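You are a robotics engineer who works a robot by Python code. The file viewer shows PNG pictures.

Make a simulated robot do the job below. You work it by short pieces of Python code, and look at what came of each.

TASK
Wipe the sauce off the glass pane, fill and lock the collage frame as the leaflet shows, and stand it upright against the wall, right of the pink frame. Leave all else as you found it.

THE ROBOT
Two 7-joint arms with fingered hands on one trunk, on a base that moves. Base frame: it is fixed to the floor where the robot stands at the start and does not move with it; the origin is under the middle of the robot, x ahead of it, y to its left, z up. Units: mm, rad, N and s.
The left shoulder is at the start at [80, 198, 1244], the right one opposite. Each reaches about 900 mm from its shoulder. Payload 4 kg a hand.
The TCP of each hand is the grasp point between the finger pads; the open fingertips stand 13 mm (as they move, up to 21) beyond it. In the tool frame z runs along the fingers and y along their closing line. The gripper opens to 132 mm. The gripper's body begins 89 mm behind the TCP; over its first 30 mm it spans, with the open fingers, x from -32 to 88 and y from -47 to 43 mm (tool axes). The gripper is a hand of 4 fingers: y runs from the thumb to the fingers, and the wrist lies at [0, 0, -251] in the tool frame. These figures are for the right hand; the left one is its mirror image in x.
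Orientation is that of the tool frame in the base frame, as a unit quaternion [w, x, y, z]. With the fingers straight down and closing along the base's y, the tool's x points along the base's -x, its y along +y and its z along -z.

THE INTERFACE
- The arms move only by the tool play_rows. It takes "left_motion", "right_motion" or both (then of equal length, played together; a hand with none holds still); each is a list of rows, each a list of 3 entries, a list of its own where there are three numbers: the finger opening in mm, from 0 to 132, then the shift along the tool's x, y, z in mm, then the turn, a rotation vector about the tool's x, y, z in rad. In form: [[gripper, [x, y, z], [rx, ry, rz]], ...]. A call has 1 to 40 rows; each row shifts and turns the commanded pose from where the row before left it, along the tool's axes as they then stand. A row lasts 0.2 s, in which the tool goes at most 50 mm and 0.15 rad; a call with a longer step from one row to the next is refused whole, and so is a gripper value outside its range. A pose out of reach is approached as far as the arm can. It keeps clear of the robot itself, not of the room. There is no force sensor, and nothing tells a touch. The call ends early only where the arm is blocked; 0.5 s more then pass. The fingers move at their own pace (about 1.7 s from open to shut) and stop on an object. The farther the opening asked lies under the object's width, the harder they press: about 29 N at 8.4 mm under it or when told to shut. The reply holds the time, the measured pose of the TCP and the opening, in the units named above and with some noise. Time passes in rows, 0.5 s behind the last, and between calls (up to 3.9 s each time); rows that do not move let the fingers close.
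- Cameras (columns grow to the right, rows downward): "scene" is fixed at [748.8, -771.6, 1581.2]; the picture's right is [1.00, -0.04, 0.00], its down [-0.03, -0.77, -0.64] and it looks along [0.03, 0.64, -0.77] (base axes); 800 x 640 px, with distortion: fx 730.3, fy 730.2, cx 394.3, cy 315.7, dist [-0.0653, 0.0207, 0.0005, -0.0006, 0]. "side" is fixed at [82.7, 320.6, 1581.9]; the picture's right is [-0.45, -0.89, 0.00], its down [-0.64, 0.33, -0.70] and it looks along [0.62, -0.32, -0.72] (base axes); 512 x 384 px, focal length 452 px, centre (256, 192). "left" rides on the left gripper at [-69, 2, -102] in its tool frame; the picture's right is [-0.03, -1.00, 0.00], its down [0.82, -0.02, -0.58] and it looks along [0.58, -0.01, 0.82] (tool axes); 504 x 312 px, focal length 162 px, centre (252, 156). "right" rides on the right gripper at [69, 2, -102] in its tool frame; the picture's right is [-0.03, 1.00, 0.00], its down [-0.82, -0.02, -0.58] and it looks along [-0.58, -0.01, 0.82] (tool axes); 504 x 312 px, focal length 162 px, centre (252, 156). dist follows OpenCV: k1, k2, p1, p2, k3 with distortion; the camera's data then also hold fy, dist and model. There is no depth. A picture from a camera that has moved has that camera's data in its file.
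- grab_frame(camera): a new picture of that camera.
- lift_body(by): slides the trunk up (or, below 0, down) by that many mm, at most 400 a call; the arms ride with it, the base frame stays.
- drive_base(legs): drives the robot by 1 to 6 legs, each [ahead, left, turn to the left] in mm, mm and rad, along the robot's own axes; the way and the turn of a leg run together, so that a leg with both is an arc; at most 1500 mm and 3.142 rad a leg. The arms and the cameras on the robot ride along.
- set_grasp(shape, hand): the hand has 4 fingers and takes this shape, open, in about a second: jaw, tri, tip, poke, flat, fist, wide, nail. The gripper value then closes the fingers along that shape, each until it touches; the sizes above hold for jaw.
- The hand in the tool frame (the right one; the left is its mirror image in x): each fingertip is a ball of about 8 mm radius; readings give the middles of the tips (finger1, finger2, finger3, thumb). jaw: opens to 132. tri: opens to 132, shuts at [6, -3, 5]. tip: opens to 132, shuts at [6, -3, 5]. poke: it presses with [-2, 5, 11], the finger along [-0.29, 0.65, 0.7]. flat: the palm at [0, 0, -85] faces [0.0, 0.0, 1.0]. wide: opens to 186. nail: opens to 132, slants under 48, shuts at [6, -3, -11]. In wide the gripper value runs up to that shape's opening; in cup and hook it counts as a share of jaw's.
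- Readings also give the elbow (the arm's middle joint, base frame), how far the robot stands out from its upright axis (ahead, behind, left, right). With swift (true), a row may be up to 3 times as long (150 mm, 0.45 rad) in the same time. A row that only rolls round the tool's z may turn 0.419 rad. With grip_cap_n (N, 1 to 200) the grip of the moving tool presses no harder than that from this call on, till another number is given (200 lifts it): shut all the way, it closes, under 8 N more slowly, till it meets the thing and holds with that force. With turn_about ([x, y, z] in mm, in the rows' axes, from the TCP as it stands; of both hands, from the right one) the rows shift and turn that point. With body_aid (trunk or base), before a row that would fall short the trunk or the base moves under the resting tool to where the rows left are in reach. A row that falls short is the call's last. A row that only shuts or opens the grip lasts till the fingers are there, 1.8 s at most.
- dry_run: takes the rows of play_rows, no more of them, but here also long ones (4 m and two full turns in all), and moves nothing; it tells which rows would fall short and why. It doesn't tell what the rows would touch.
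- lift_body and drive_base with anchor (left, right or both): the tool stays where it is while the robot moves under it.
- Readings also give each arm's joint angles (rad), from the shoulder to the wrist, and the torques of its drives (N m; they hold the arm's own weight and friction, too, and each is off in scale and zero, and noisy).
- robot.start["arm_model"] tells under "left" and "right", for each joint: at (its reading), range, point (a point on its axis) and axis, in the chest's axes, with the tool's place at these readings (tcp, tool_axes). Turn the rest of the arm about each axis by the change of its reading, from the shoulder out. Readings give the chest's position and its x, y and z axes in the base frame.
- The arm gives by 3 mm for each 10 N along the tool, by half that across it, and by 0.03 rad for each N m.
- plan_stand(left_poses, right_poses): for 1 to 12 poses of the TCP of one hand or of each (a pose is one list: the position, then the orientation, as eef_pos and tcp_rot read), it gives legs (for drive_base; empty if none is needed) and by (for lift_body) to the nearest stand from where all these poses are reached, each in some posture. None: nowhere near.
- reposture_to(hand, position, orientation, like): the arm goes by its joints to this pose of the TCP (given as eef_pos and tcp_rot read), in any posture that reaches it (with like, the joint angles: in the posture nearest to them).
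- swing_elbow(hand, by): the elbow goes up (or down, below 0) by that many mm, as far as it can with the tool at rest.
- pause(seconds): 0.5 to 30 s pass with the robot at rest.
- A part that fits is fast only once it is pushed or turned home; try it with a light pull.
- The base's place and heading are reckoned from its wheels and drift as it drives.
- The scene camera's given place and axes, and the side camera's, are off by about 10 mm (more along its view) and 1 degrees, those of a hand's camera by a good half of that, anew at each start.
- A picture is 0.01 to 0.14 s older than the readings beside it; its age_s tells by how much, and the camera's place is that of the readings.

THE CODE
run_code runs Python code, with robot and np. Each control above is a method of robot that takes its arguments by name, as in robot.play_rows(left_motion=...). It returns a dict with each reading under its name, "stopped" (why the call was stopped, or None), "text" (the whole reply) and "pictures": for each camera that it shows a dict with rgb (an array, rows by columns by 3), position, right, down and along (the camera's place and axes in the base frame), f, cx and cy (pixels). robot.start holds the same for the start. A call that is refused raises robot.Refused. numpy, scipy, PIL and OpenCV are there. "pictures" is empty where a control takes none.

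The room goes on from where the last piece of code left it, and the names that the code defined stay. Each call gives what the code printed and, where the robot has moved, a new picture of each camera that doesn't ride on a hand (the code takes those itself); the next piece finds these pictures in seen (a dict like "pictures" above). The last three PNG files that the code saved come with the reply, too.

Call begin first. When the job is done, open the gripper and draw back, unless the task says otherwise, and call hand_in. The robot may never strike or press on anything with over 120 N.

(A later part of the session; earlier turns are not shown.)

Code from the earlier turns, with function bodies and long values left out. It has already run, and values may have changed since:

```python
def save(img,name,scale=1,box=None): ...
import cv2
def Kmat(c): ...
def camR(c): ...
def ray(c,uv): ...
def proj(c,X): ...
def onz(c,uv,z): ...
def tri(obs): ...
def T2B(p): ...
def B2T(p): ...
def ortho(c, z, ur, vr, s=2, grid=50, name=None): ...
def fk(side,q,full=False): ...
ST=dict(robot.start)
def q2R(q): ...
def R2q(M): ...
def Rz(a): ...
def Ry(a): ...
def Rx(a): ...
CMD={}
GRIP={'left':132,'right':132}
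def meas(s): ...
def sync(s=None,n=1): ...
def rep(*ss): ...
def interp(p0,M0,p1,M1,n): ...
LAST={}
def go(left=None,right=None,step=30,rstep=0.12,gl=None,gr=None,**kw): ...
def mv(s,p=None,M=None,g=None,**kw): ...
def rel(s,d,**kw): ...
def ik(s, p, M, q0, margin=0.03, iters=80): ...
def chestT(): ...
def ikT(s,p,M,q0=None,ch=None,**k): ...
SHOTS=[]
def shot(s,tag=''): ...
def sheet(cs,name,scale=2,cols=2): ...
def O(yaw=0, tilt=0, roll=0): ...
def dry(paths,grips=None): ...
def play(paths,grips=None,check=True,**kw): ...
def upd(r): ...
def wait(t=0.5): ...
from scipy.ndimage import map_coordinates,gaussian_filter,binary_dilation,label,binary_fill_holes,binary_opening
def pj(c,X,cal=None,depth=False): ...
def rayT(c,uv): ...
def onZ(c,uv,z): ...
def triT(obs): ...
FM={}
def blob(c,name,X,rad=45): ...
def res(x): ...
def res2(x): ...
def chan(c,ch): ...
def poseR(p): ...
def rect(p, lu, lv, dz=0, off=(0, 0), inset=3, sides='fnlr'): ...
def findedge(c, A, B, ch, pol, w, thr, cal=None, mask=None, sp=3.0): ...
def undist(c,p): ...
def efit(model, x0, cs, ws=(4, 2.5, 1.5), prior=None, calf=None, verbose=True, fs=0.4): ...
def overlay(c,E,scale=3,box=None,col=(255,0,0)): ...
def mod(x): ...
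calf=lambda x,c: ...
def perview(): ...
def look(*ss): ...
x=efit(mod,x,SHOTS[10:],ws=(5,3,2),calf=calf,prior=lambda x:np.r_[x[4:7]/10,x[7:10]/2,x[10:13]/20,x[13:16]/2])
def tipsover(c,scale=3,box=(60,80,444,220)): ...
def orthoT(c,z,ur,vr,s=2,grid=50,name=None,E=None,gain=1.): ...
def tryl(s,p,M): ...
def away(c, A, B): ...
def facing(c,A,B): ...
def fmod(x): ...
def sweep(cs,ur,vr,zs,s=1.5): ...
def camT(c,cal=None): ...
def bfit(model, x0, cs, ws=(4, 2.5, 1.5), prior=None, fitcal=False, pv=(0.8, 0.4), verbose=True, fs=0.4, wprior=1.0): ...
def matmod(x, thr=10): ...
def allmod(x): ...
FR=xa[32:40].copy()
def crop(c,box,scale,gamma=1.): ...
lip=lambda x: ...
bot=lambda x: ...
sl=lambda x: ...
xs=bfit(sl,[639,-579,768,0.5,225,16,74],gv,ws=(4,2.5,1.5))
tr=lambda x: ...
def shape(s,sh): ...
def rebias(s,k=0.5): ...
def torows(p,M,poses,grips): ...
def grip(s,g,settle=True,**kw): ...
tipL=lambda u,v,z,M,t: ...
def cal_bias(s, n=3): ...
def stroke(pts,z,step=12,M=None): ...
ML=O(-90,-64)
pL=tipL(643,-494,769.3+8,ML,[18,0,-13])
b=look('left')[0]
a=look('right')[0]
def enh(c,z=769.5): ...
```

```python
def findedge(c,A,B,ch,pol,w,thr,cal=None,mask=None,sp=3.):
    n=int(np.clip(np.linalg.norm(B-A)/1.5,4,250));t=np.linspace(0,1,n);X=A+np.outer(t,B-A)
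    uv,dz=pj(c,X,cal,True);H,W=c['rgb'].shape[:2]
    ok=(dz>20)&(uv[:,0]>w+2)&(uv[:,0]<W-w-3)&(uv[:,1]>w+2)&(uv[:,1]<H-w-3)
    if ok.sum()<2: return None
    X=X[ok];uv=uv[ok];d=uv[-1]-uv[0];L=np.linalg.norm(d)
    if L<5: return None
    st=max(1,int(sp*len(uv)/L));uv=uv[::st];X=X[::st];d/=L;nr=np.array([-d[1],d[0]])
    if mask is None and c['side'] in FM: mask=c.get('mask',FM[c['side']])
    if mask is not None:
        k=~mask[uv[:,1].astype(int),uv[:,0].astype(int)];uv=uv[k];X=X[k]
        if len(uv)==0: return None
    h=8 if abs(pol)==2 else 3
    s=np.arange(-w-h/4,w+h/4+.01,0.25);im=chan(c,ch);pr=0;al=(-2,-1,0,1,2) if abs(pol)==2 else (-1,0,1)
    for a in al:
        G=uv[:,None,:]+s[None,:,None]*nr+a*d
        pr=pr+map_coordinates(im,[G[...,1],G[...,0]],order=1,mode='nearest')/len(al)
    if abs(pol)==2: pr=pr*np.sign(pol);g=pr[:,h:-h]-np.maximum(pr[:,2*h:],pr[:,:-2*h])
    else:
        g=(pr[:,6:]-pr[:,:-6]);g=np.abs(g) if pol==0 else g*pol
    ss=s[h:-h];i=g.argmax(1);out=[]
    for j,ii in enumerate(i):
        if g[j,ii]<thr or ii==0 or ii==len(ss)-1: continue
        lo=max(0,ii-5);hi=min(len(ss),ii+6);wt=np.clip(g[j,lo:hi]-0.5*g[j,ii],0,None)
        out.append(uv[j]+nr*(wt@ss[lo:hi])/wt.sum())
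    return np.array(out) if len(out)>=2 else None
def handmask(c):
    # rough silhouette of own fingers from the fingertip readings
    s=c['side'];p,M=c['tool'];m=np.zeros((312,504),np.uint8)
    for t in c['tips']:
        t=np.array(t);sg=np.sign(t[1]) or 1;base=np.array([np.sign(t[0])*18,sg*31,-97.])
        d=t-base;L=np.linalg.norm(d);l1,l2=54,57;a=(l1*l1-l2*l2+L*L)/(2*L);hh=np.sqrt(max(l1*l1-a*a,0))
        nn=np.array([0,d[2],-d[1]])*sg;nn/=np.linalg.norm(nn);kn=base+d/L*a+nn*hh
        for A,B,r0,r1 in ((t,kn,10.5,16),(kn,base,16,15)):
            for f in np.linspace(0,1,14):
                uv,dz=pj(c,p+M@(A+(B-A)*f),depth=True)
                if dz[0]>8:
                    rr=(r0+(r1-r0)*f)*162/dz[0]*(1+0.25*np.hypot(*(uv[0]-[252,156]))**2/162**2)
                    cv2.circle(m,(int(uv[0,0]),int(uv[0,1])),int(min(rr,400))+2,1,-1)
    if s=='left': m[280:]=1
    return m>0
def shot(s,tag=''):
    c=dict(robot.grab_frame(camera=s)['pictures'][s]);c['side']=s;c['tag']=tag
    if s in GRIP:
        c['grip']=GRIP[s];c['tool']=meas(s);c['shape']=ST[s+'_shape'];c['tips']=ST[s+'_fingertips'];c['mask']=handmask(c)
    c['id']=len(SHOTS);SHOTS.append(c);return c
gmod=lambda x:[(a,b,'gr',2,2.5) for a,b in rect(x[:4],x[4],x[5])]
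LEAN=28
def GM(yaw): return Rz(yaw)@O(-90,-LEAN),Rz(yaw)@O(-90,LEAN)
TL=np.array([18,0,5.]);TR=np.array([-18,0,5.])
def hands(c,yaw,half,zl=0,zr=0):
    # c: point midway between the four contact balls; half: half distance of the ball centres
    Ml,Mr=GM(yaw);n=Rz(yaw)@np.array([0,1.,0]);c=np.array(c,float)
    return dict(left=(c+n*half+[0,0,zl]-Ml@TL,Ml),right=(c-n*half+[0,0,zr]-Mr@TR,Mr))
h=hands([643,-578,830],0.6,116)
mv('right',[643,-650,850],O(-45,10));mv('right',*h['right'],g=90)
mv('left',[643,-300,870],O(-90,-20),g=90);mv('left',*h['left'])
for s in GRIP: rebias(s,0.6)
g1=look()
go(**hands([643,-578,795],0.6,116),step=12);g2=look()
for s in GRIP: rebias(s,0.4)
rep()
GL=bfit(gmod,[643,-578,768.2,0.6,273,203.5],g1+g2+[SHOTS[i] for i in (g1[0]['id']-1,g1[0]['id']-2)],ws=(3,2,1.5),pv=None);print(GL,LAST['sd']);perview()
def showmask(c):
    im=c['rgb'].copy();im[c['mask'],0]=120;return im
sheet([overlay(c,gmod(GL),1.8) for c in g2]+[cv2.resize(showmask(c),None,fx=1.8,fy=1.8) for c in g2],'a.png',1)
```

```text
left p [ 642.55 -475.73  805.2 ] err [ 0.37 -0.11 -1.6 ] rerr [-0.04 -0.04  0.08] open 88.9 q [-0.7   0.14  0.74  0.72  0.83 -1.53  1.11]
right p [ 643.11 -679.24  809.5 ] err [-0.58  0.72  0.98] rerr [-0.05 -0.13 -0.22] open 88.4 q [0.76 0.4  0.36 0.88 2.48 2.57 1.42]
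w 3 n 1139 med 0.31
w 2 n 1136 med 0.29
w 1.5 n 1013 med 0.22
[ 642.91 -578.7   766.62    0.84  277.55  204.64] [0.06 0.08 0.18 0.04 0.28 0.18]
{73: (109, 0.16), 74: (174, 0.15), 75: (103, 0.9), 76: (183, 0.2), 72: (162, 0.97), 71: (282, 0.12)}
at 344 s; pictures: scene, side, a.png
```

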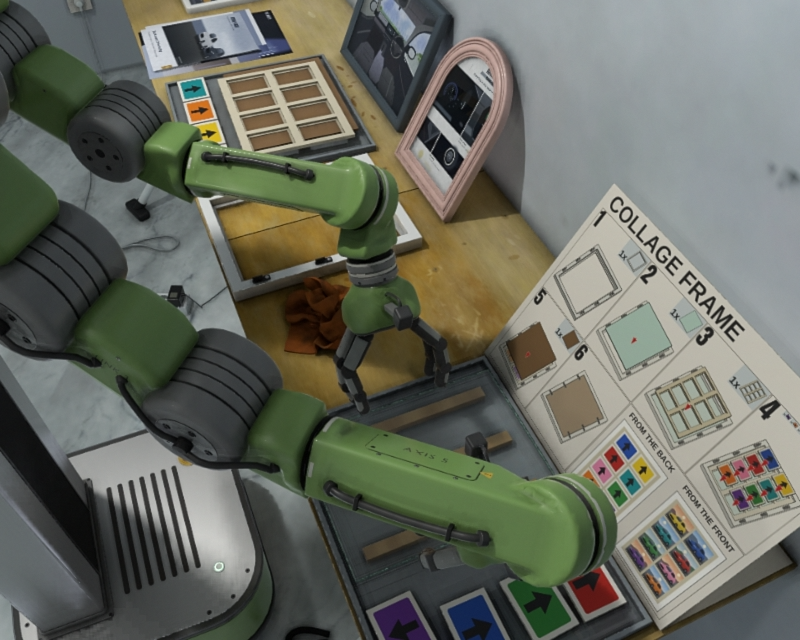

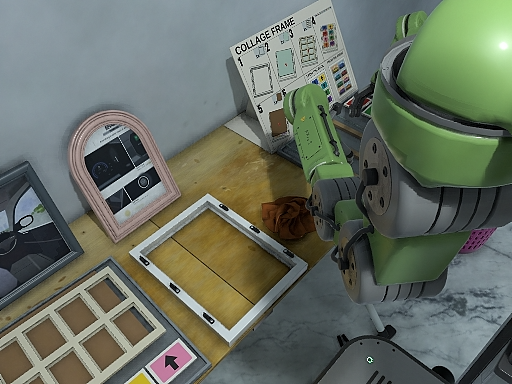

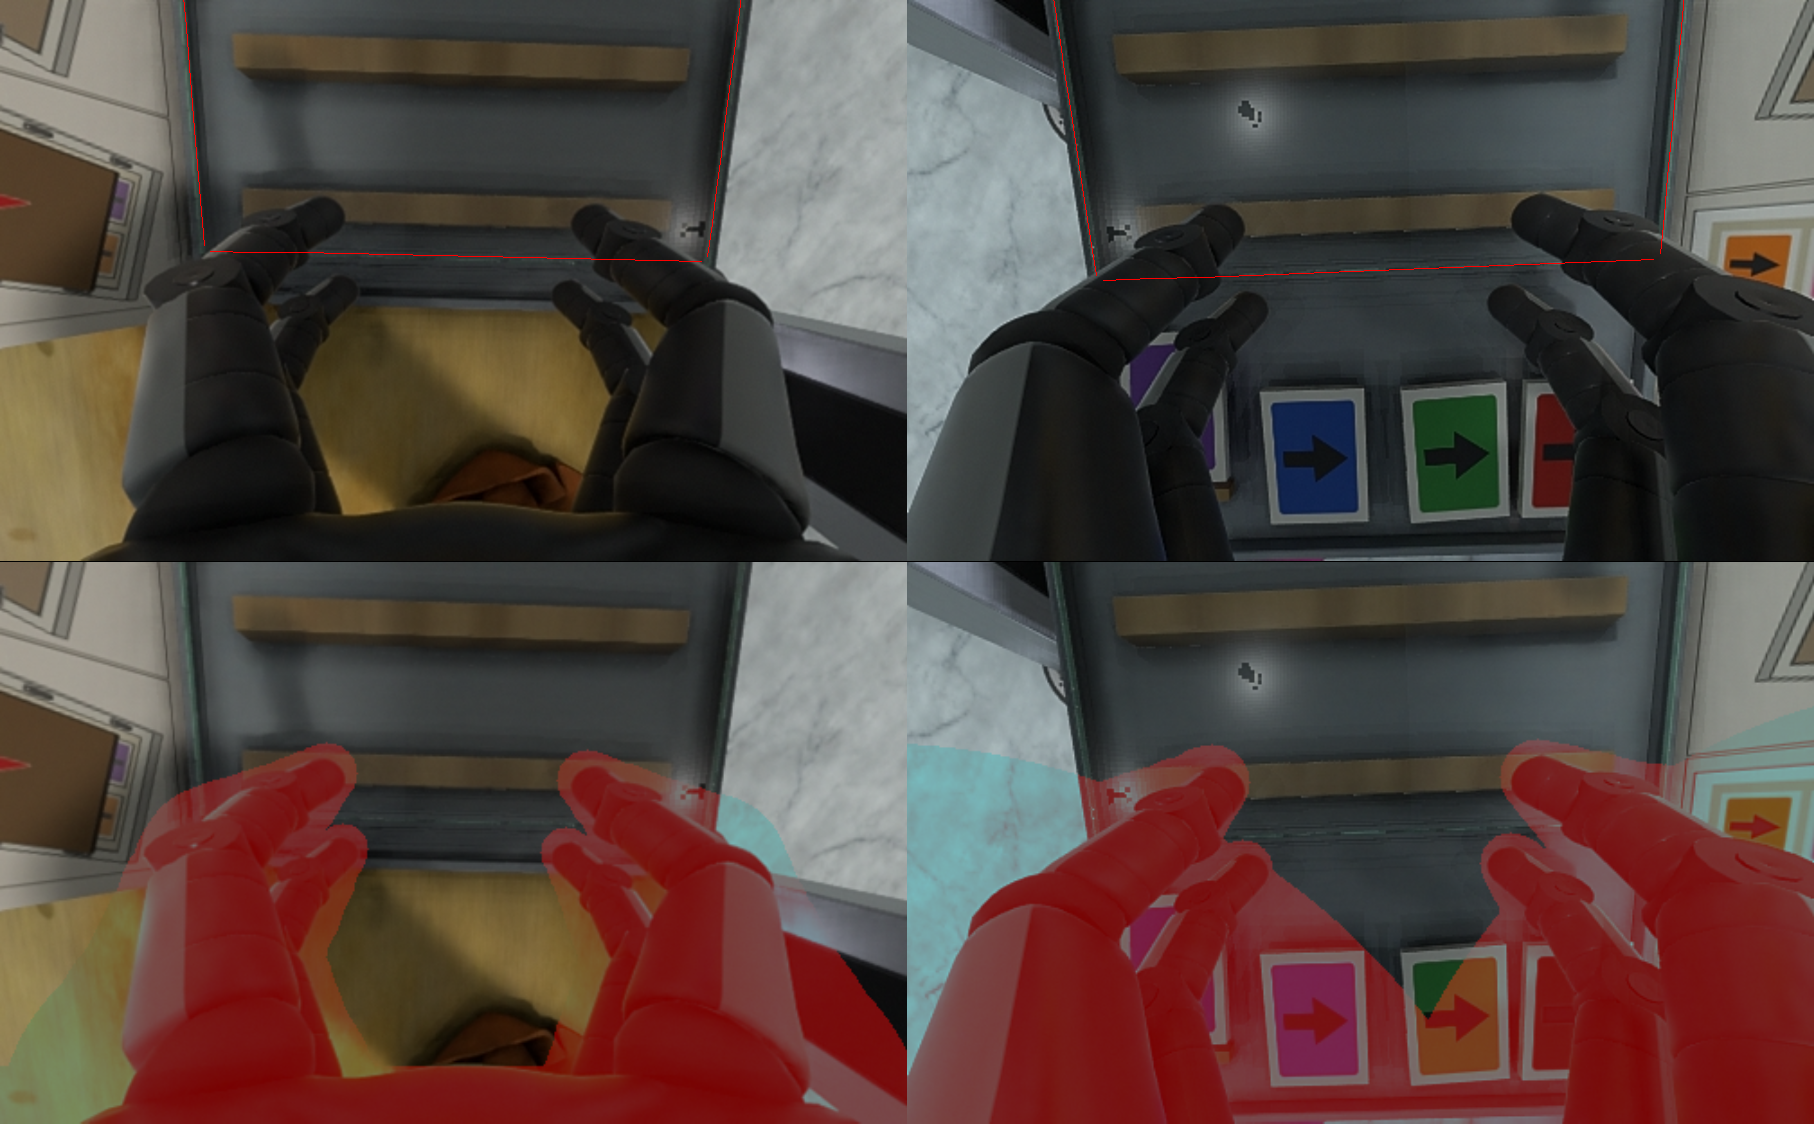

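```python
_uu,_vv=np.meshgrid(np.arange(504),np.arange(312));_RAYS=np.stack([(_uu-252)/162,(_vv-156)/162,np.ones_like(_uu)],-1);_RAYS=_RAYS/np.linalg.norm(_RAYS,axis=2,keepdims=True)
def handmask(c):
    s=c['side'];p,M=c['tool'];m=np.zeros((312,504),bool);C,Rc=camT(c)
    for t in c['tips']:
        t=np.array(t);sg=np.sign(t[1]) or 1;base=np.array([np.sign(t[0])*18,sg*31,-97.])
        d=t-base;L=np.linalg.norm(d);l1,l2=54,57;a=(l1*l1-l2*l2+L*L)/(2*L);hh=np.sqrt(max(l1*l1-a*a,0))
        nn=np.array([0,d[2],-d[1]])*sg;nn/=np.linalg.norm(nn);kn=base+d/L*a+nn*hh
        for A,B,r0,r1 in ((t,kn,10.5,15),(kn,base,15,12)):
            for f in np.linspace(0,1,10):
                Y=Rc@(p+M@(A+(B-A)*f)-C);D=np.linalg.norm(Y);rr=r0+(r1-r0)*f
                m|=(_RAYS@(Y/D))>np.sqrt(max(0,1-(rr/D)**2))
    if s=='left': m[280:]=True
    return m
gs=g1+g2+[SHOTS[71],SHOTS[72]]
for c in gs: c['mask']=handmask(c)
m2=lambda x:gmod(x[:6])+sl(x[6:])
x=bfit(m2,np.r_[643,-578.7,768,0.7,274,203.5,xs],gs,ws=(2.5,1.5,1.2),prior=lambda x:[(x[2]-x[8]-1.5)*10,(x[8]-766.6)*3]);print(x);perview()
for c in gs: print(c['id'],c['dv'])
GL=x[:6].copy()
sheet([overlay(c,gmod(GL),1.8) for c in g2]+[cv2.resize(showmask(c),None,fx=1.8,fy=1.8) for c in g2],'a.png',1)
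```

```text
Traceback (most recent call last):
  File "code40", line 16, in <module>
    for c in gs: c['mask']=handmask(c)
                           ~~~~~~~~^^^
  File "code40", line 5, in handmask
    for t in c['tips']:
             ~^^^^^^^^
KeyError: 'tips'
at 344 s; pictures: none, as the robot has not moved
```

```python
m2=lambda x:gmod(x[:6])+sl(x[6:])
x=bfit(m2,np.r_[643,-578.7,768,0.7,274,203.5,xs],gs,ws=(2.5,1.5,1.2),prior=lambda x:[(x[2]-x[8]-1.5)*10,(x[8]-766.6)*3]);print(x);perview()
for c in gs: print(c['id'],c['dv'])
GL=x[:6].copy()
sheet([overlay(c,gmod(GL),1.8) for c in g2]+[cv2.resize(showmask(c),None,fx=1.8,fy=1.8) for c in g2],'a.png',1)
```

```text
w 2.5 n 2914 med 0.07
w 1.5 n 3005 med 0.07
w 1.2 n 3004 med 0.06
[ 642.62 -578.73  768.16    0.73  275.64  204.58  642.42 -578.82  766.55    0.64  231.01   15.9    75.29]
{73: (254, 0.06), 74: (322, 0.06), 75: (495, 0.06), 76: (459, 0.06), 71: (664, 0.08), 72: (810, 0.06)}
73 [ 0.14  0.28  0.1  -0.13 -0.05  0.02]
74 [-0.11  0.24 -0.55 -0.12  0.14 -0.02]
75 [ 0.46 -1.43  0.9  -0.44 -0.06 -0.01]
76 [-0.21  0.33 -0.55 -0.08  0.07  0.13]
71 [ 1.17 -0.02 -0.07  0.14  0.02 -0.05]
72 [ 0.31  0.89  0.07  0.23 -0.    0.12]
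at 344 s; pictures: a.png
```

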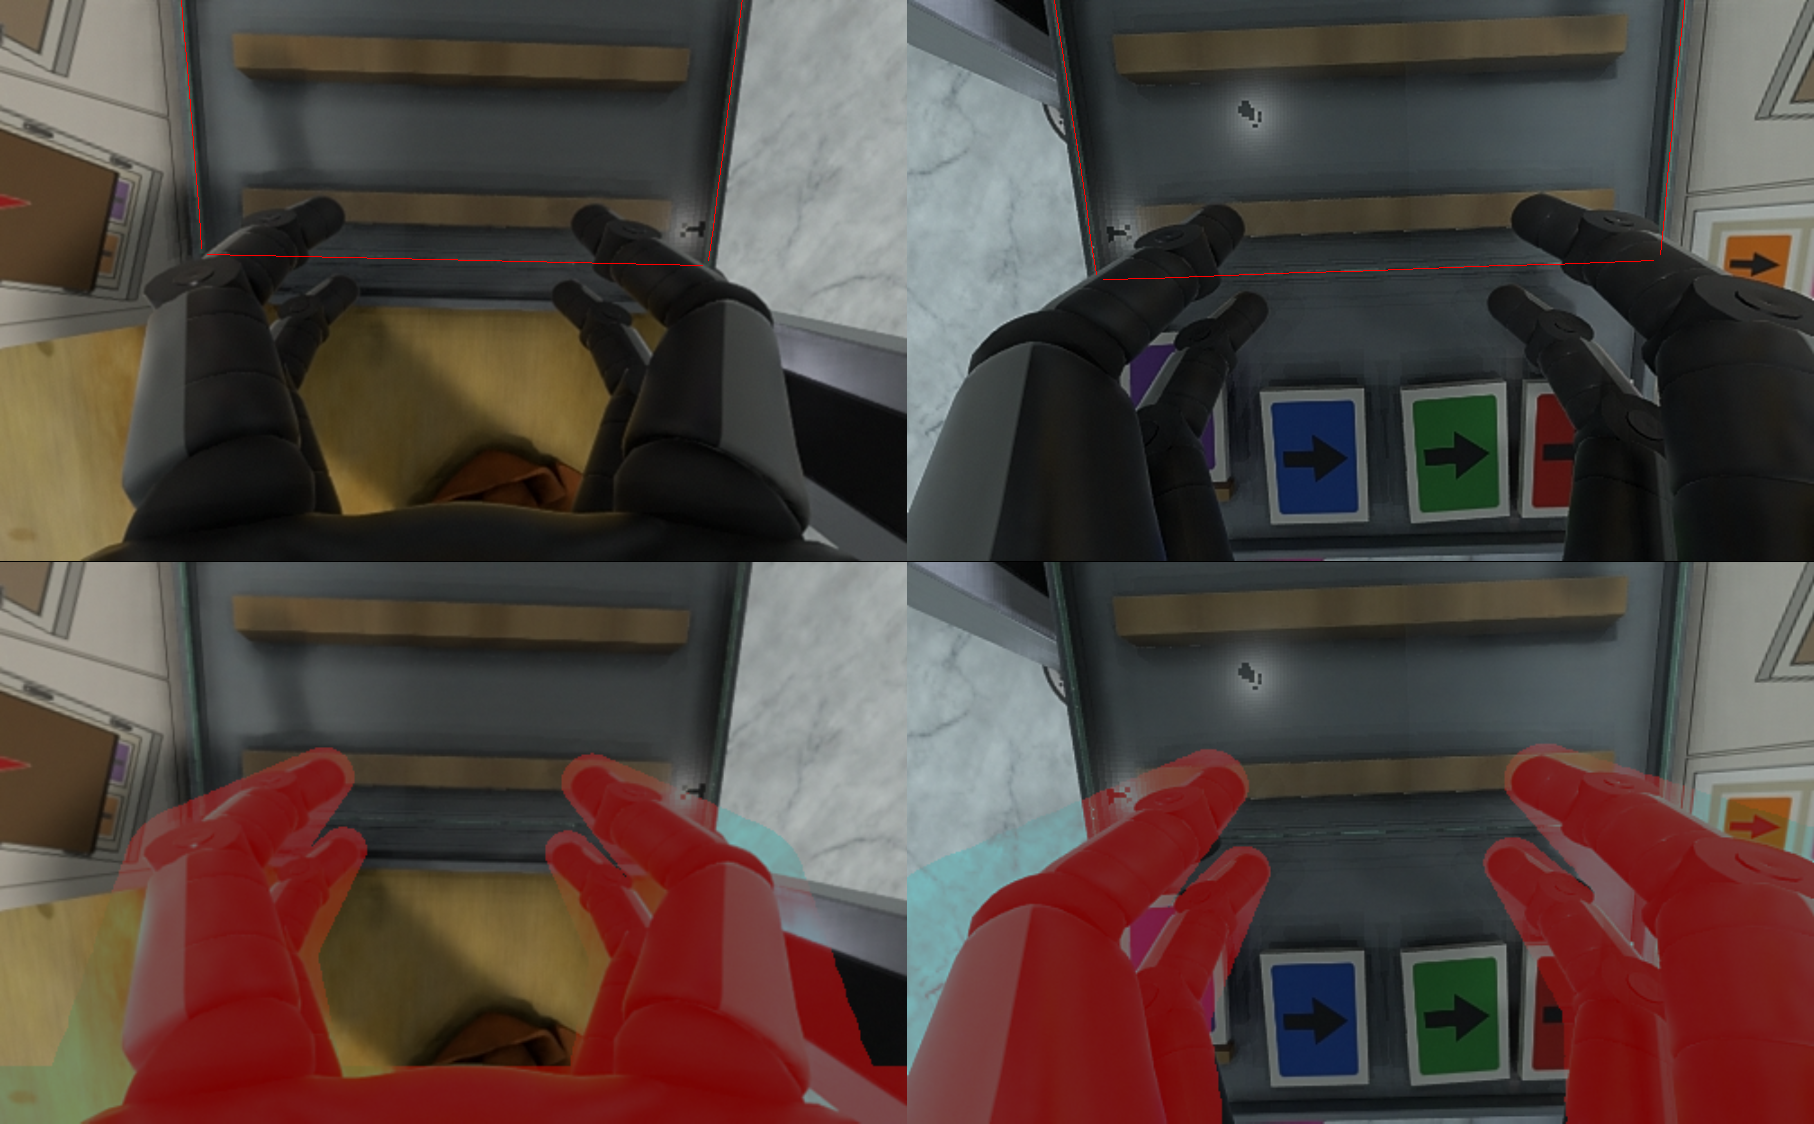

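```python
def balls():
    o={}
    for s,t in (('left',TL),('right',TR)):
        p,M=meas(s);o[s]=p+M@t
    return o
def breport(tag=''):
    b=balls();print(tag,'L',b['left'],'R',b['right'],'gap',round(np.linalg.norm(b['left']-b['right'])-16,1),'tq',np.array(ST['left_joint torques'])[[0,1,2,3]],np.array(ST['right_joint torques'])[[0,1,2,3]])
cG=np.array([642.6,-578.8,0]);yG=0.7
go(**hands(cG+[0,-1,779],yG,113.5),step=8);breport()
for s in GRIP: rebias(s,0.4)
go(**hands(cG+[0,-1,766.3],yG,113.5),step=4);breport()
for hf in (111,109,107.5,106):
    go(**hands(cG+[0,0,766.3],yG,hf),step=1);breport(hf)
g3=look();print(ST['left_fingertips'],ST['right_fingertips'])
sheet([crop(c,(60,40,444,240),2.3,0.6) for c in g3],'a.png',1)
```

```text
L [ 642.2  -466.5   778.62] R [ 642.99 -692.87  777.73] gap 210.4 tq [-0.32 17.86 16.53  5.04] [-0.85 14.85 12.44  7.19]
 L [ 641.48 -467.02  767.18] R [ 643.26 -692.57  765.94] gap 209.6 tq [-0.27 18.74 15.48  4.44] [-1.11 14.95 11.1   6.33]
111 L [ 641.26 -467.22  766.93] R [ 642.83 -690.38  766.34] gap 207.2 tq [-0.59 17.78 14.59  4.19] [-1.28 13.46 10.62  6.2 ]
109 L [ 640.64 -468.48  766.31] R [ 643.88 -687.24  767.34] gap 202.8 tq [-0.56 16.5  13.84  3.66] [-1.26 13.46 11.02  6.46]
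107.5 L [ 640.39 -469.94  766.87] R [ 644.4  -686.14  765.83] gap 200.2 tq [-1.63 18.18 14.84  4.47] [-1.08 13.33 11.11  6.16]
106 L [ 640.22 -470.38  766.6 ] R [ 643.58 -685.75  767.44] gap 199.4 tq [-2.08 19.98 15.82  4.99] [-2.47 13.7  10.33  5.68]
[[-17.9, 52.9, 5.9], [18.6, 52.9, 4.8], [17.8, -53.0, 5.0], [-18.4, -52.2, 4.7]] [[18.1, 53.0, 6.4], [-17.9, 52.7, 4.9], [-18.2, -52.0, 5.6], [20.0, -52.8, 4.8]]
at 351 s; pictures: scene, side, a.png
```

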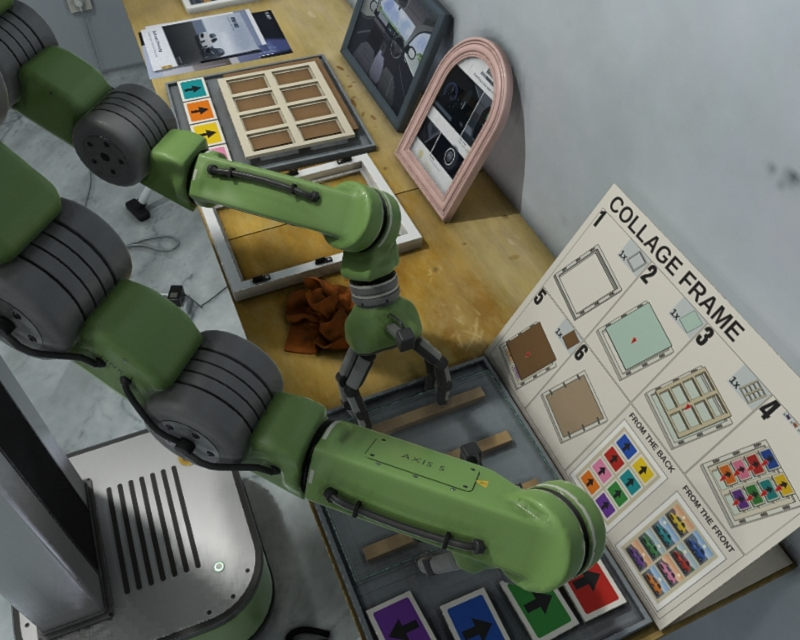

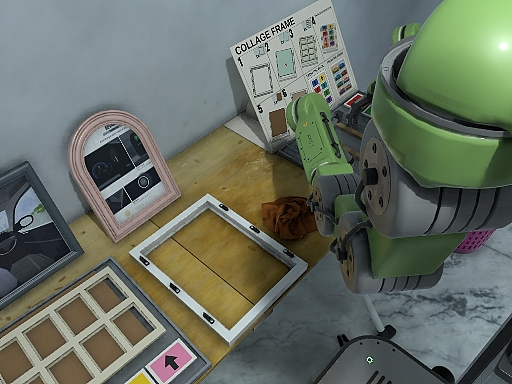

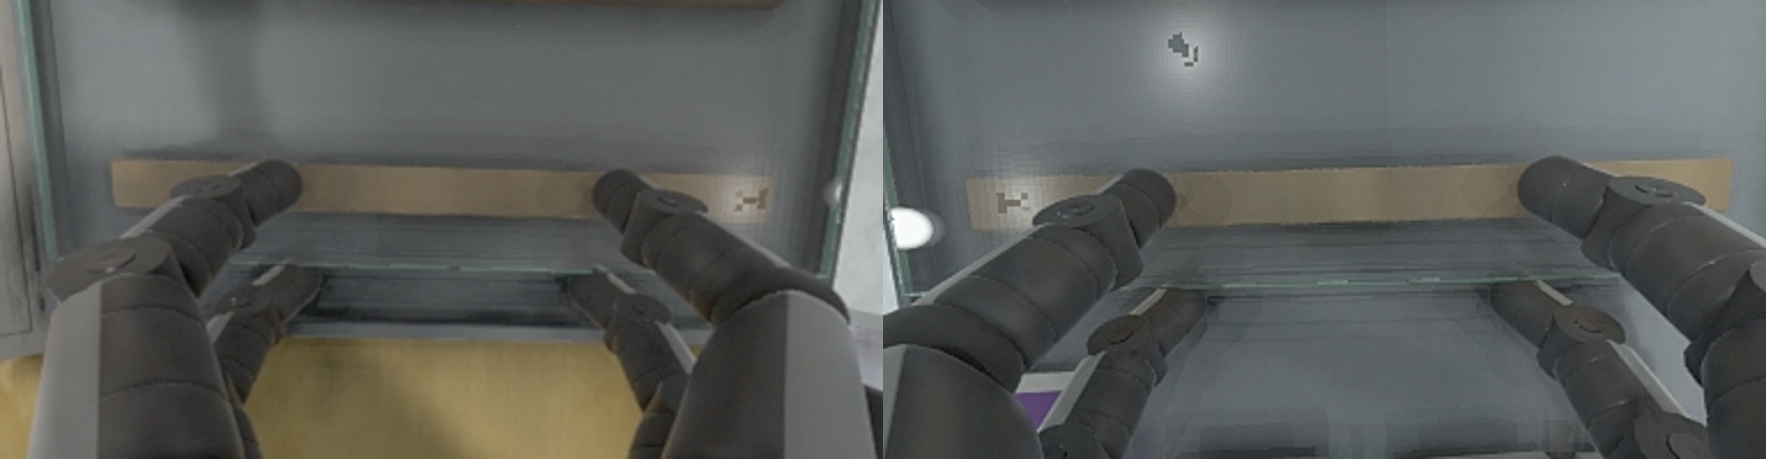

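```python
for hf in (104.5,103.2):
    go(**hands(cG+[0,0,766.3],yG,hf),step=1);breport(hf)
g3=look();print(ST['left_fingertips'],ST['right_fingertips'])
go(**hands(cG+[0,0,773],yG,hf),step=1.5);breport('lift')
g4=look();wait(2);breport();g5=look()
sheet([crop(c,(60,40,444,240),2.3,0.6) for c in g3+g4+g5],'a.png',1)
```

```text
104.5 L [ 639.74 -471.36  766.52] R [ 641.84 -686.8   765.61] gap 199.5 tq [-2.85 21.45 16.58  5.25] [-4.29 12.64  9.73  5.18]
103.2 L [ 640.01 -471.51  766.47] R [ 643.   -684.98  767.82] gap 197.5 tq [-4.22 21.68 16.3   5.22] [-4.47 11.81  8.87  4.72]
[[-17.9, 52.9, 5.9], [18.6, 52.9, 4.8], [18.4, -54.0, 5.5], [-18.4, -52.2, 4.7]] [[18.1, 53.0, 6.4], [-17.9, 52.7, 4.9], [-18.6, -53.5, 5.2], [20.0, -52.8, 4.8]]
lift L [ 639.62 -471.89  767.49] R [ 643.3  -685.62  772.68] gap 197.8 tq [-3.97 25.73 20.98  7.13] [-4.54 12.35  9.49  4.99]
 L [ 639.87 -472.09  767.49] R [ 643.17 -685.42  772.34] gap 197.4 tq [-3.91 24.84 21.28  6.94] [-4.54 12.34 10.02  5.37]
at 358 s; pictures: scene, side, a.png
```

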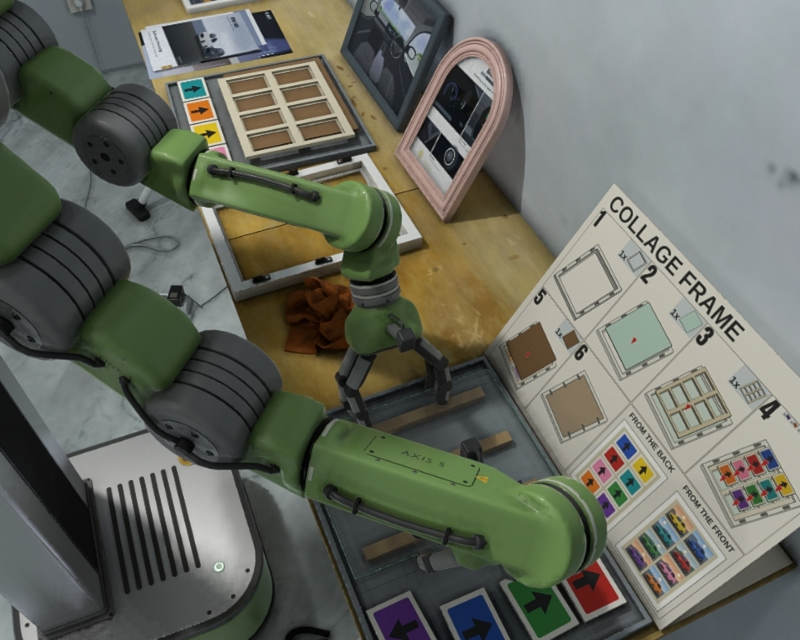

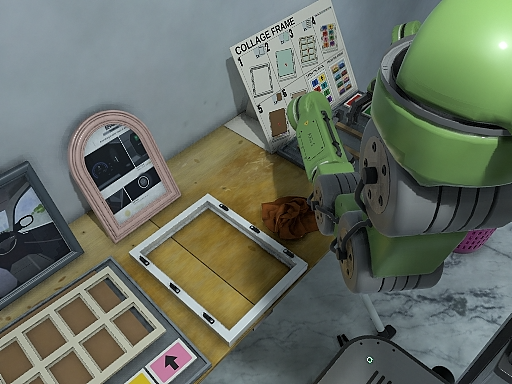

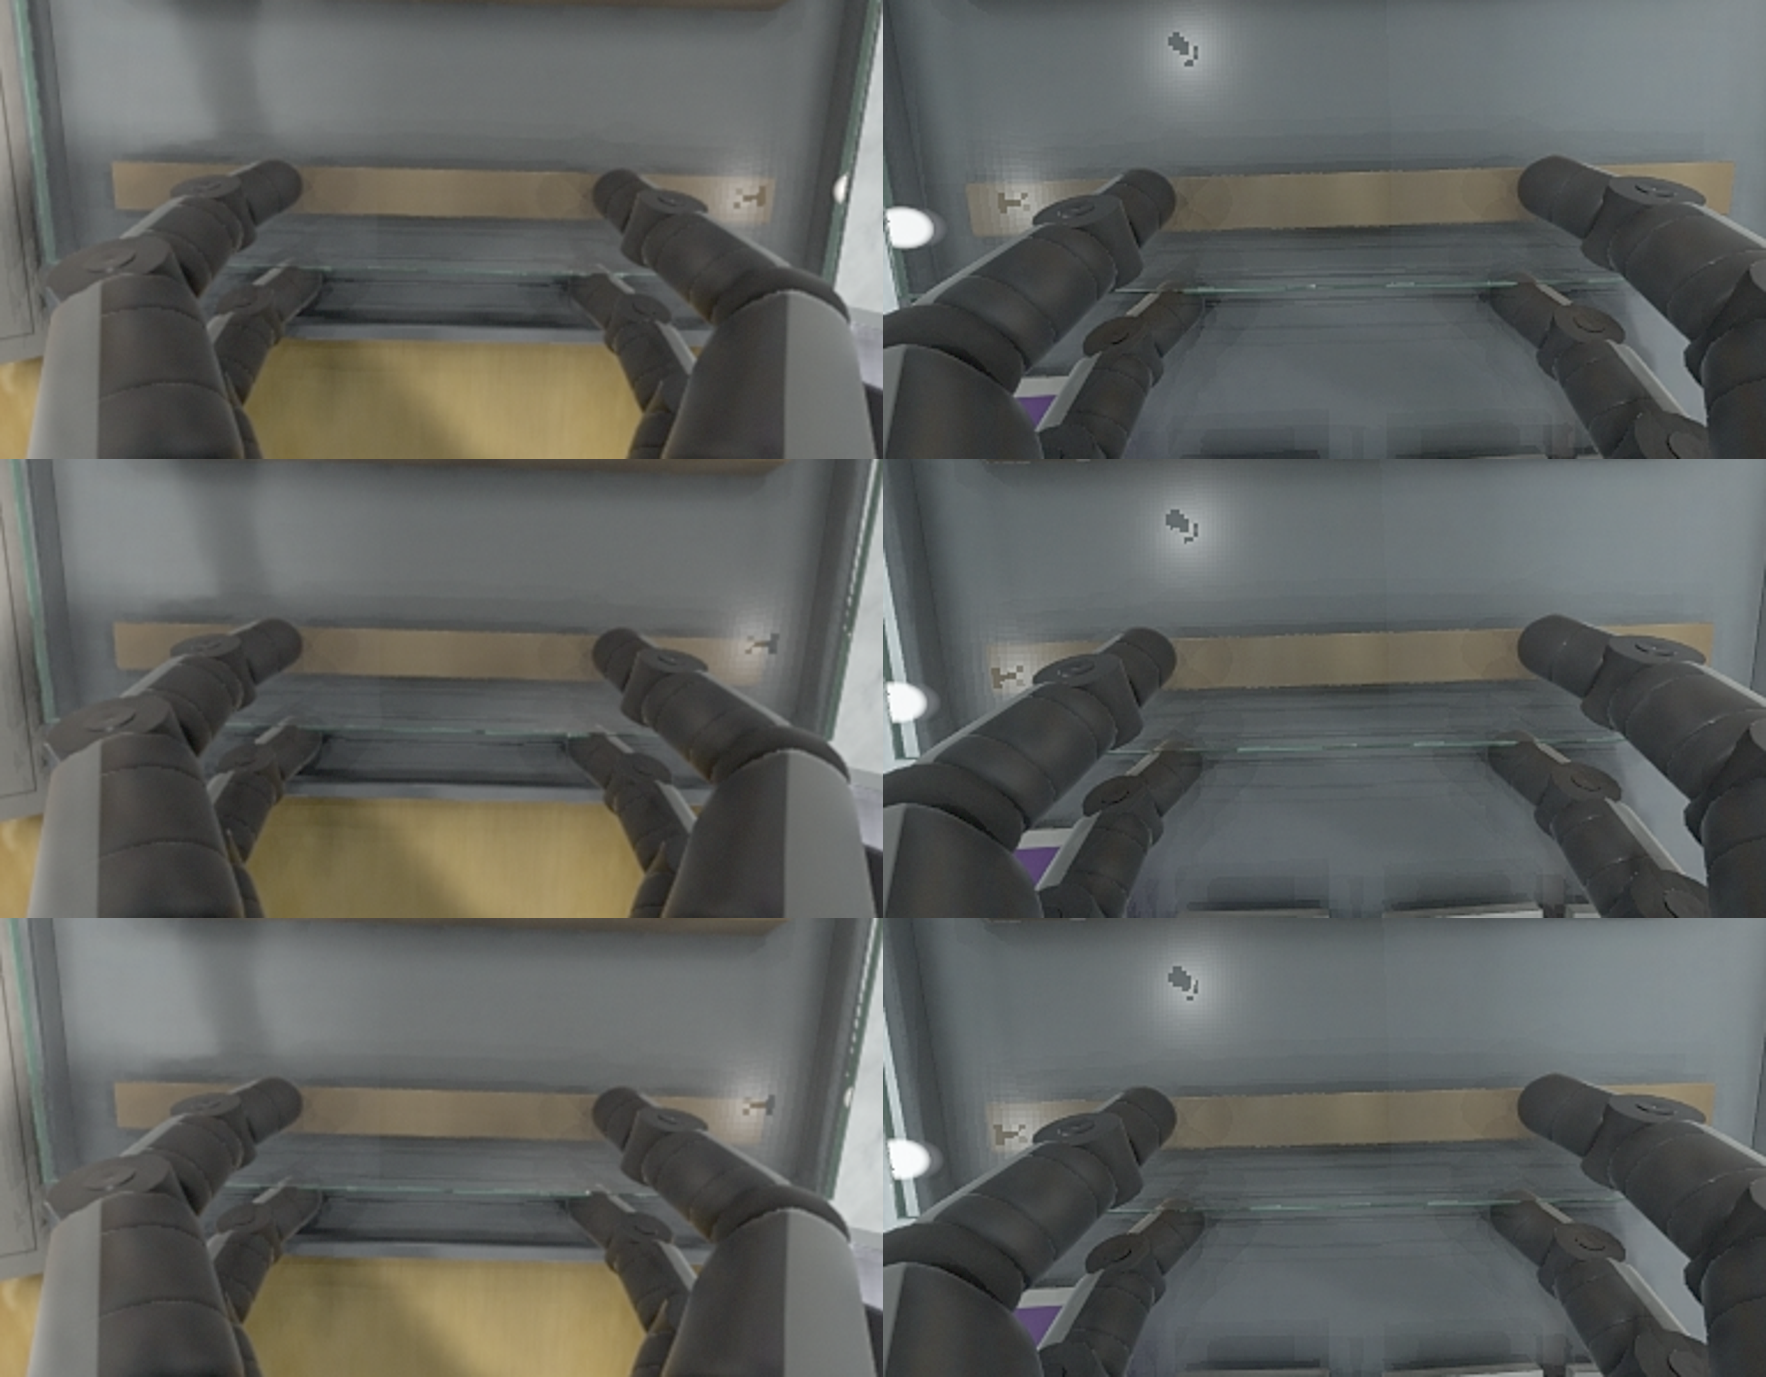

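```python
go(**hands(cG+[0,0,775],yG,hf,zl=2),step=1.5);breport('lift');rep()
g6=look()
sheet([crop(c,(60,40,444,240),2.3,0.6) for c in g6],'a.png',1)
```

```text
lift L [ 640.25 -471.84  771.96] R [ 643.51 -685.35  774.05] gap 197.5 tq [-3.97 24.57 20.96  6.93] [-4.16 12.37 10.23  5.57]
left p [ 640.45 -485.51  784.7 ] err [-1.06  3.65 -5.17] rerr [0.54 0.09 0.06] open 90.3 q [-0.72  0.2   0.67  0.67  0.79 -1.46  1.08]
right p [ 643.41 -671.79  786.9 ] err [-0.29 -3.34 -0.97] rerr [-0.08  0.27 -0.01] open 89.3 q [0.75 0.42 0.29 0.89 2.54 2.48 1.48]
at 360 s; pictures: scene, side, a.png
```

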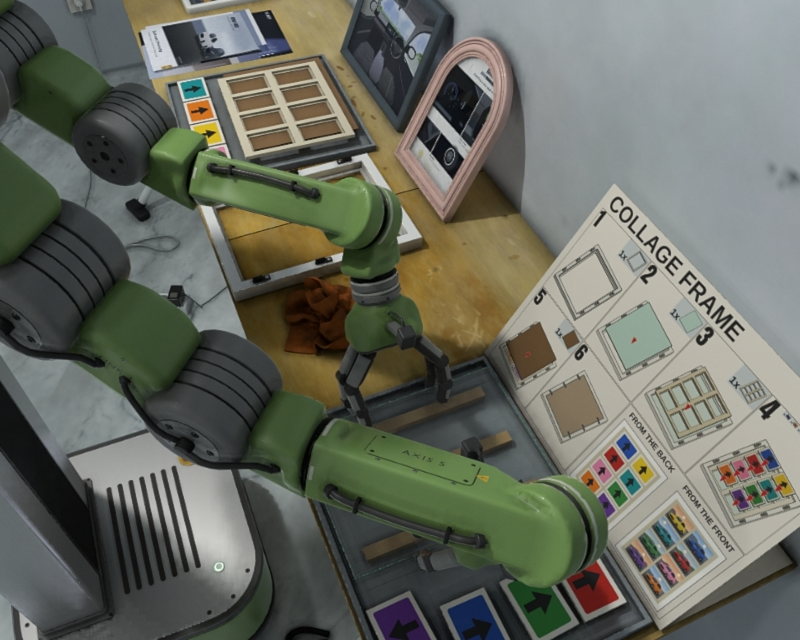

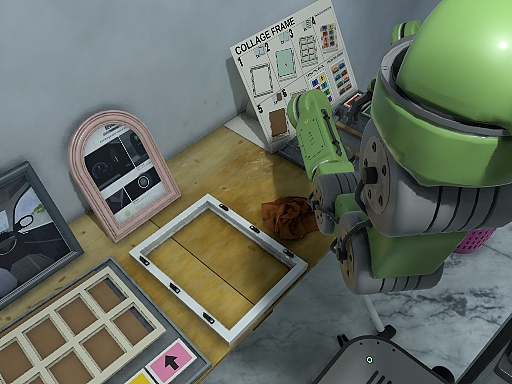

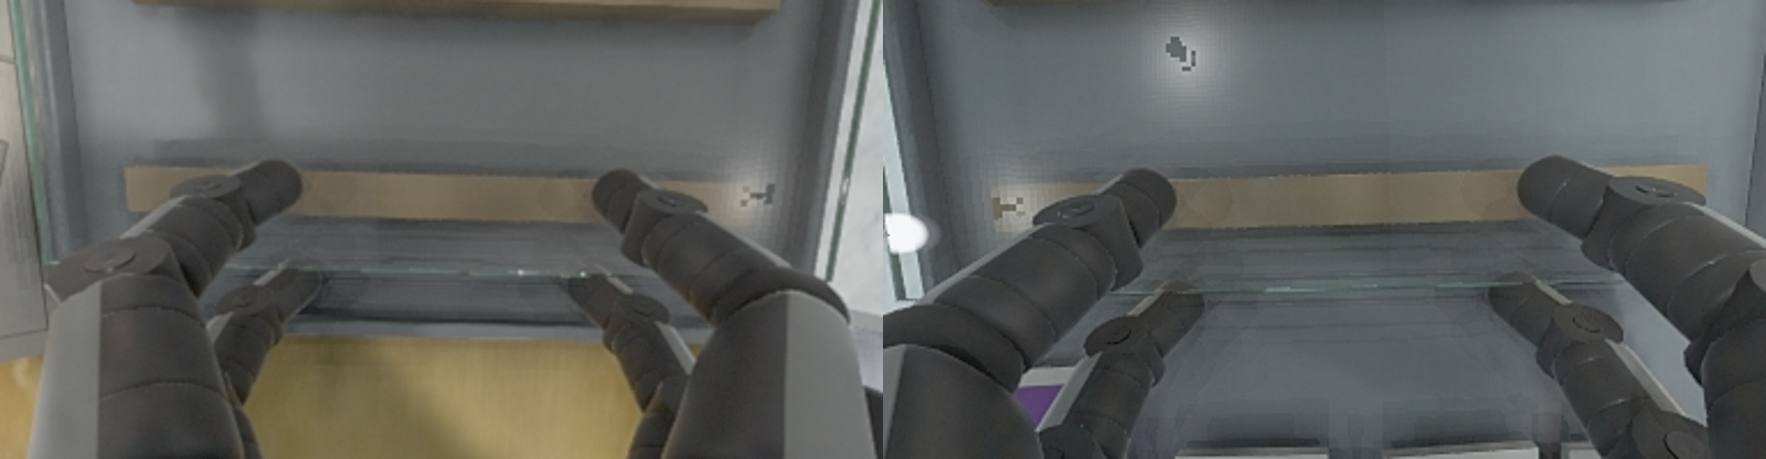

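```python
hf=102.6
go(**hands(cG+[0,0,815],yG,hf,zl=3),step=4);breport('up')
h=hands([643,-83,815],0.6,hf)
print(dry({s:interp(*CMD[s],*h[s],20) for s in GRIP})['text'][:200])
a=look()
for v,zl in ((-540,3),(-430,2),(-310,1)):
    go(**hands([642.6,v,815],yG,hf,zl=zl),step=8);breport(v)
b=look()
sheet([crop(c,(0,40,504,240),1.8,0.7) for c in a+b],'a.png',1)
```

```text
up L [ 639.8  -471.89  813.86] R [ 643.11 -684.44  813.74] gap 196.6 tq [-3.7  24.15 20.7   6.96] [-4.33 12.93 10.66  5.6 ]
every row is in reach
left fingertips at the last pose, as now bent (base frame): [[656.0, 229.0, 830.0], [644.0, 259.0, 814.0], [545.0, 221.0, 813.0], [556.0, 192.0, 830.0]]
right fingertips at the l
-540 L [ 640.73 -433.45  813.96] R [ 643.16 -644.98  814.6 ] gap 195.5 tq [-4.51 23.15 20.42  6.86] [-5.43 10.53 10.63  5.45]
-430 L [ 640.13 -322.26  811.89] R [ 642.53 -534.28  813.62] gap 196.0 tq [-3.47 16.42 18.93  6.06] [-4.28  9.   10.4   6.91]
-310 L [ 639.52 -202.74  812.06] R [ 643.47 -412.94  815.62] gap 194.3 tq [-3.75 11.91 18.07  5.97] [-4.02  9.31 11.19  7.49]
at 372 s; pictures: scene, side, a.png
```

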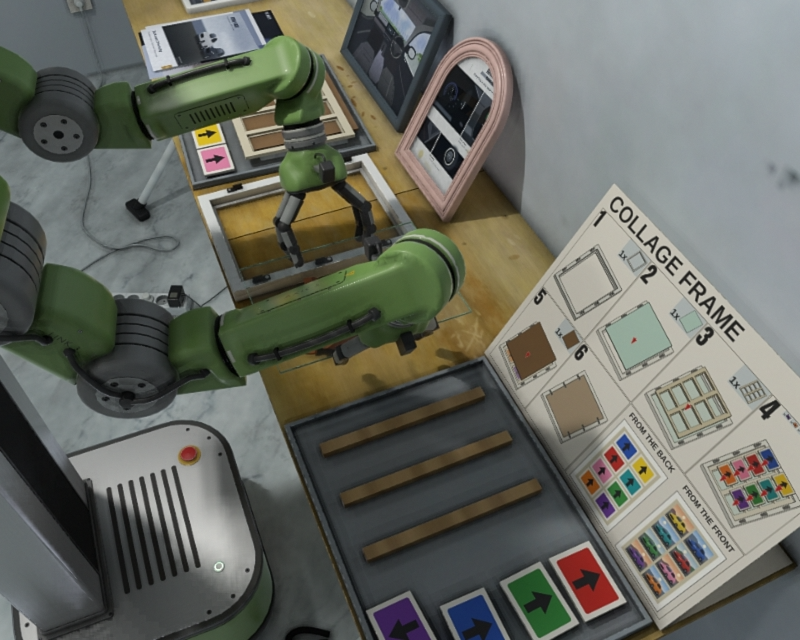

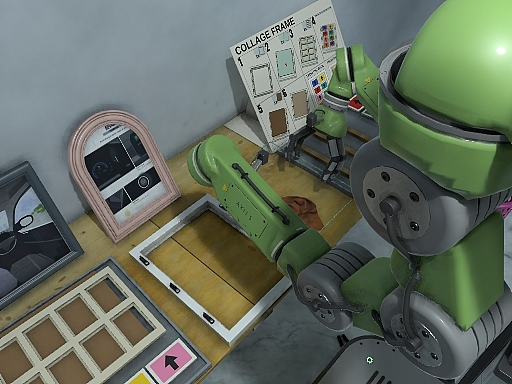

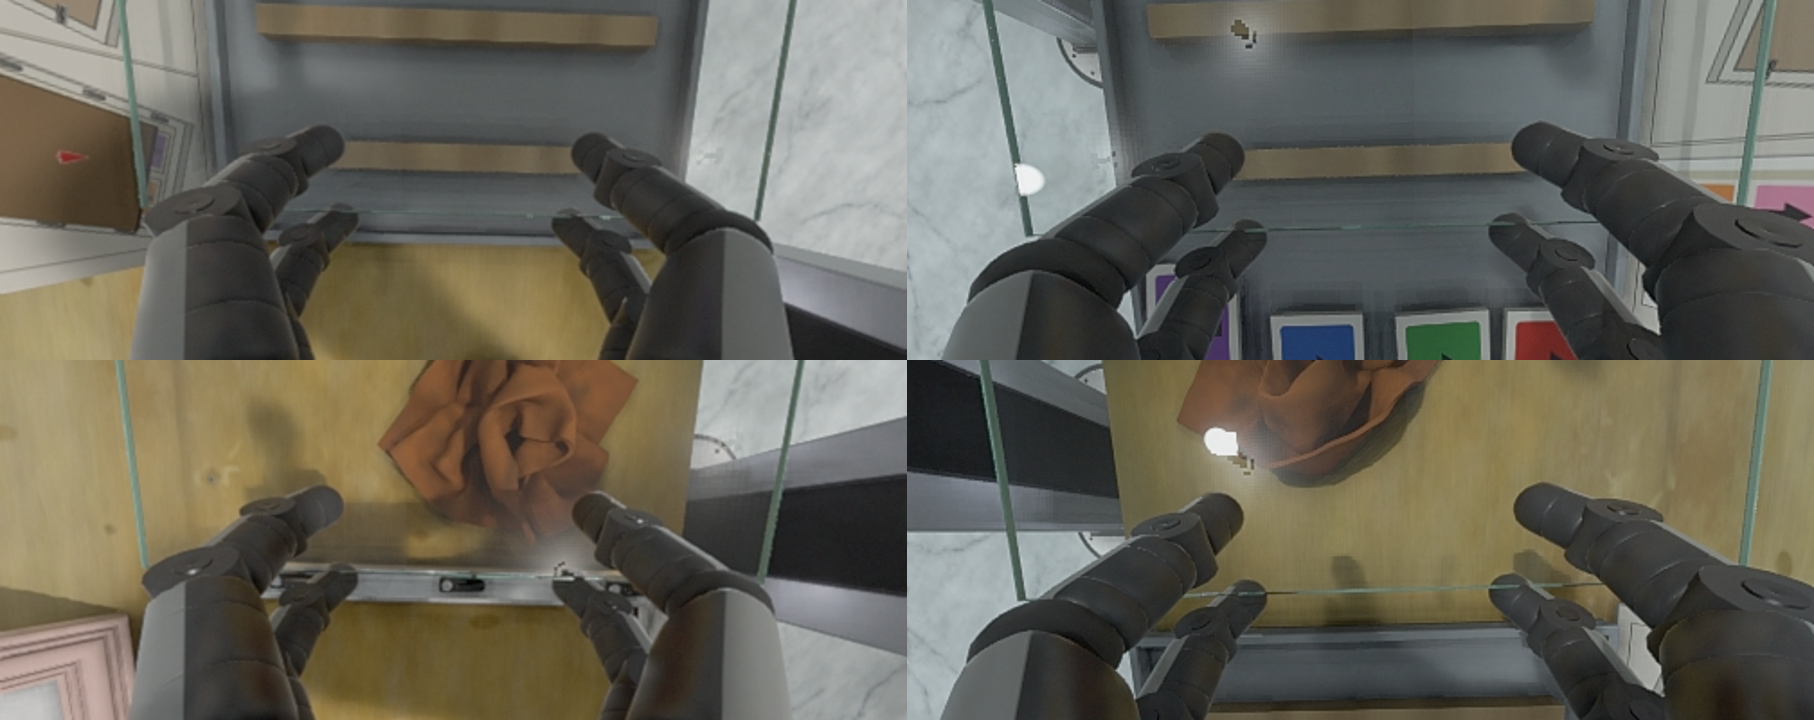

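```python
for v,zl in ((-200,1),(-85,0)):
    go(**hands([643,v,815],yG,hf,zl=zl),step=8);breport(v)
go(**hands([643,-85,790],yG,hf),step=4);breport('low')
a=look()
def gmodT(x,thr=2.0):  # tilted pane: u,v,z,yaw,pitch,roll
    return [(p,q,'gr',2,thr) for p,q in rect(x[:6],274.5,203.8)]
b_=balls();c_=(b_['left']+b_['right'])/2
xg=np.r_[c_+[0,0,4],yG,0,0]
sheet([overlay(c,gmodT(xg)+fmod(FR),3) for c in a],'a.png',1,1)
```

```text
-200 L [640.25 -92.97 812.84] R [ 644.29 -302.75  815.02] gap 193.8 tq [-4.27 10.37 15.49  5.05] [-4.09 10.   11.06  8.26]
-85 L [640.26  23.12 811.99] R [ 644.67 -188.77  814.32] gap 195.9 tq [-3.03 10.48 15.48  4.64] [-3.97 13.24 12.09  8.17]
Traceback (most recent call last):
  File "code46", line 4, in <module>
    go(**hands([643,-85,790],yG,hf),step=4);breport('low')
    ~~^^^^^^^^^^^^^^^^^^^^^^^^^^^^^^^^^^^^^
  File "code6", line 64, in go
    return play(paths,grips,**kw)
  File "code13", line 11, in play
    if 'every row is in reach' not in t: raise RuntimeError('DRY: '+t.split('fingertips')[0])
                                         ^^^^^^^^^^^^^^^^^^^^^^^^^^^^^^^^^^^^^^^^^^^^^^^^^^^^
RuntimeError: DRY: right hand would fall short: row 6 (row 6: joint 3, 5 at its end (1 is at the shoulder); short by 5.0 mm and 0.017 rad; another posture of the arm reaches the last pose; with body_aid the robot looks for a place from which the rows are in reach)
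left
at 379 s; pictures: scene, side
```

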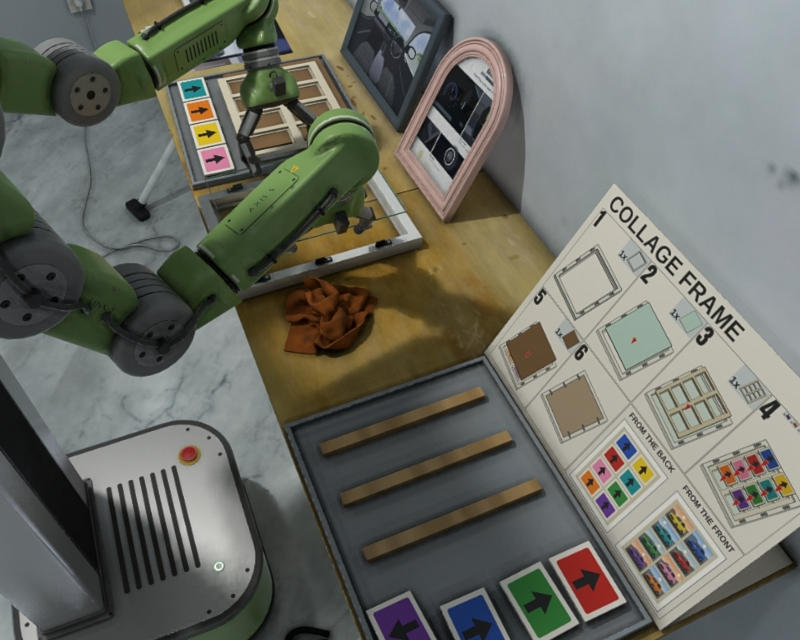

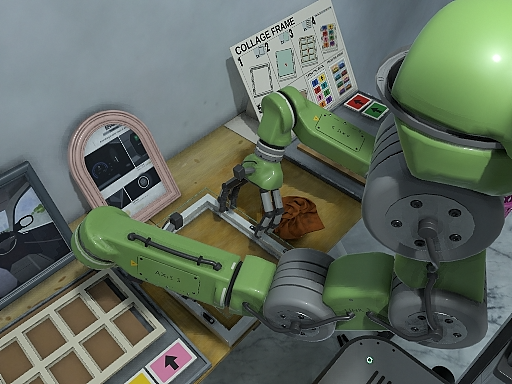

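```python
rep();print(ST['chest position'])
def lift(by):
    z0=ST['chest position'][2];r=upd(robot.lift_body(by=by));dz=ST['chest position'][2]-z0
    for s in GRIP: CMD[s]=(CMD[s][0]+[0,0,by],CMD[s][1])
    return dz
go(**hands([643,-85,850],yG,hf),step=5);breport('raise');print(ST['chest position'])
print(lift(-55));breport('trunk');rep()
a=look()
def gmodT(x,thr=2.0):  # tilted pane: u,v,z,yaw,pitch,roll
    return [(p,q,'gr',2,thr) for p,q in rect(x[:6],274.5,203.8)]
b_=balls();c_=(b_['left']+b_['right'])/2
xg=np.r_[c_+[0,0,5],yG,0,0]
sheet([overlay(c,gmodT(xg)+fmod(FR),3) for c in a],'a.png',1,1)
```

```text
left p [640.52   9.62 824.9 ] err [-1.39  5.57 -2.97] rerr [-0.2   0.18  0.23] open 89.8 q [ 0.43 -0.29  1.12  0.87  1.38 -2.4   0.6 ]
right p [ 644.54 -175.23  827.2 ] err [ 0.45 -1.19 -0.67] rerr [ 0.05  0.08 -0.06] open 89.2 q [-0.37  0.08  0.25  1.59  2.87  2.14  2.88]
[262.5, -160.9, 1292.0]
raise L [639.69  22.38 846.99] R [ 643.11 -189.14  849.3 ] gap 195.6 tq [-2.3  11.57 16.32  4.3 ] [-3.43 13.08 12.18  7.82]
[262.4, -161.1, 1291.9]
-54.0
trunk L [640.35  22.48 792.41] R [ 643.94 -189.47  795.92] gap 196.0 tq [-3.15 11.58 15.4   4.87] [-3.53 13.29 11.96  7.83]
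left p [640.59   8.96 805.3 ] err [-1.32  4.91 -2.57] rerr [-0.09  0.22  0.12] open 90.4 q [ 0.43 -0.34  1.27  0.83  1.47 -2.51  0.7 ]
right p [ 643.85 -175.94  808.8 ] err [-0.24 -1.89  0.93] rerr [ 0.05  0.12 -0.21] open 90.3 q [-0.37  0.09  0.29  1.64  2.78  2.29  2.84]
at 383 s; pictures: scene, side, a.png
```

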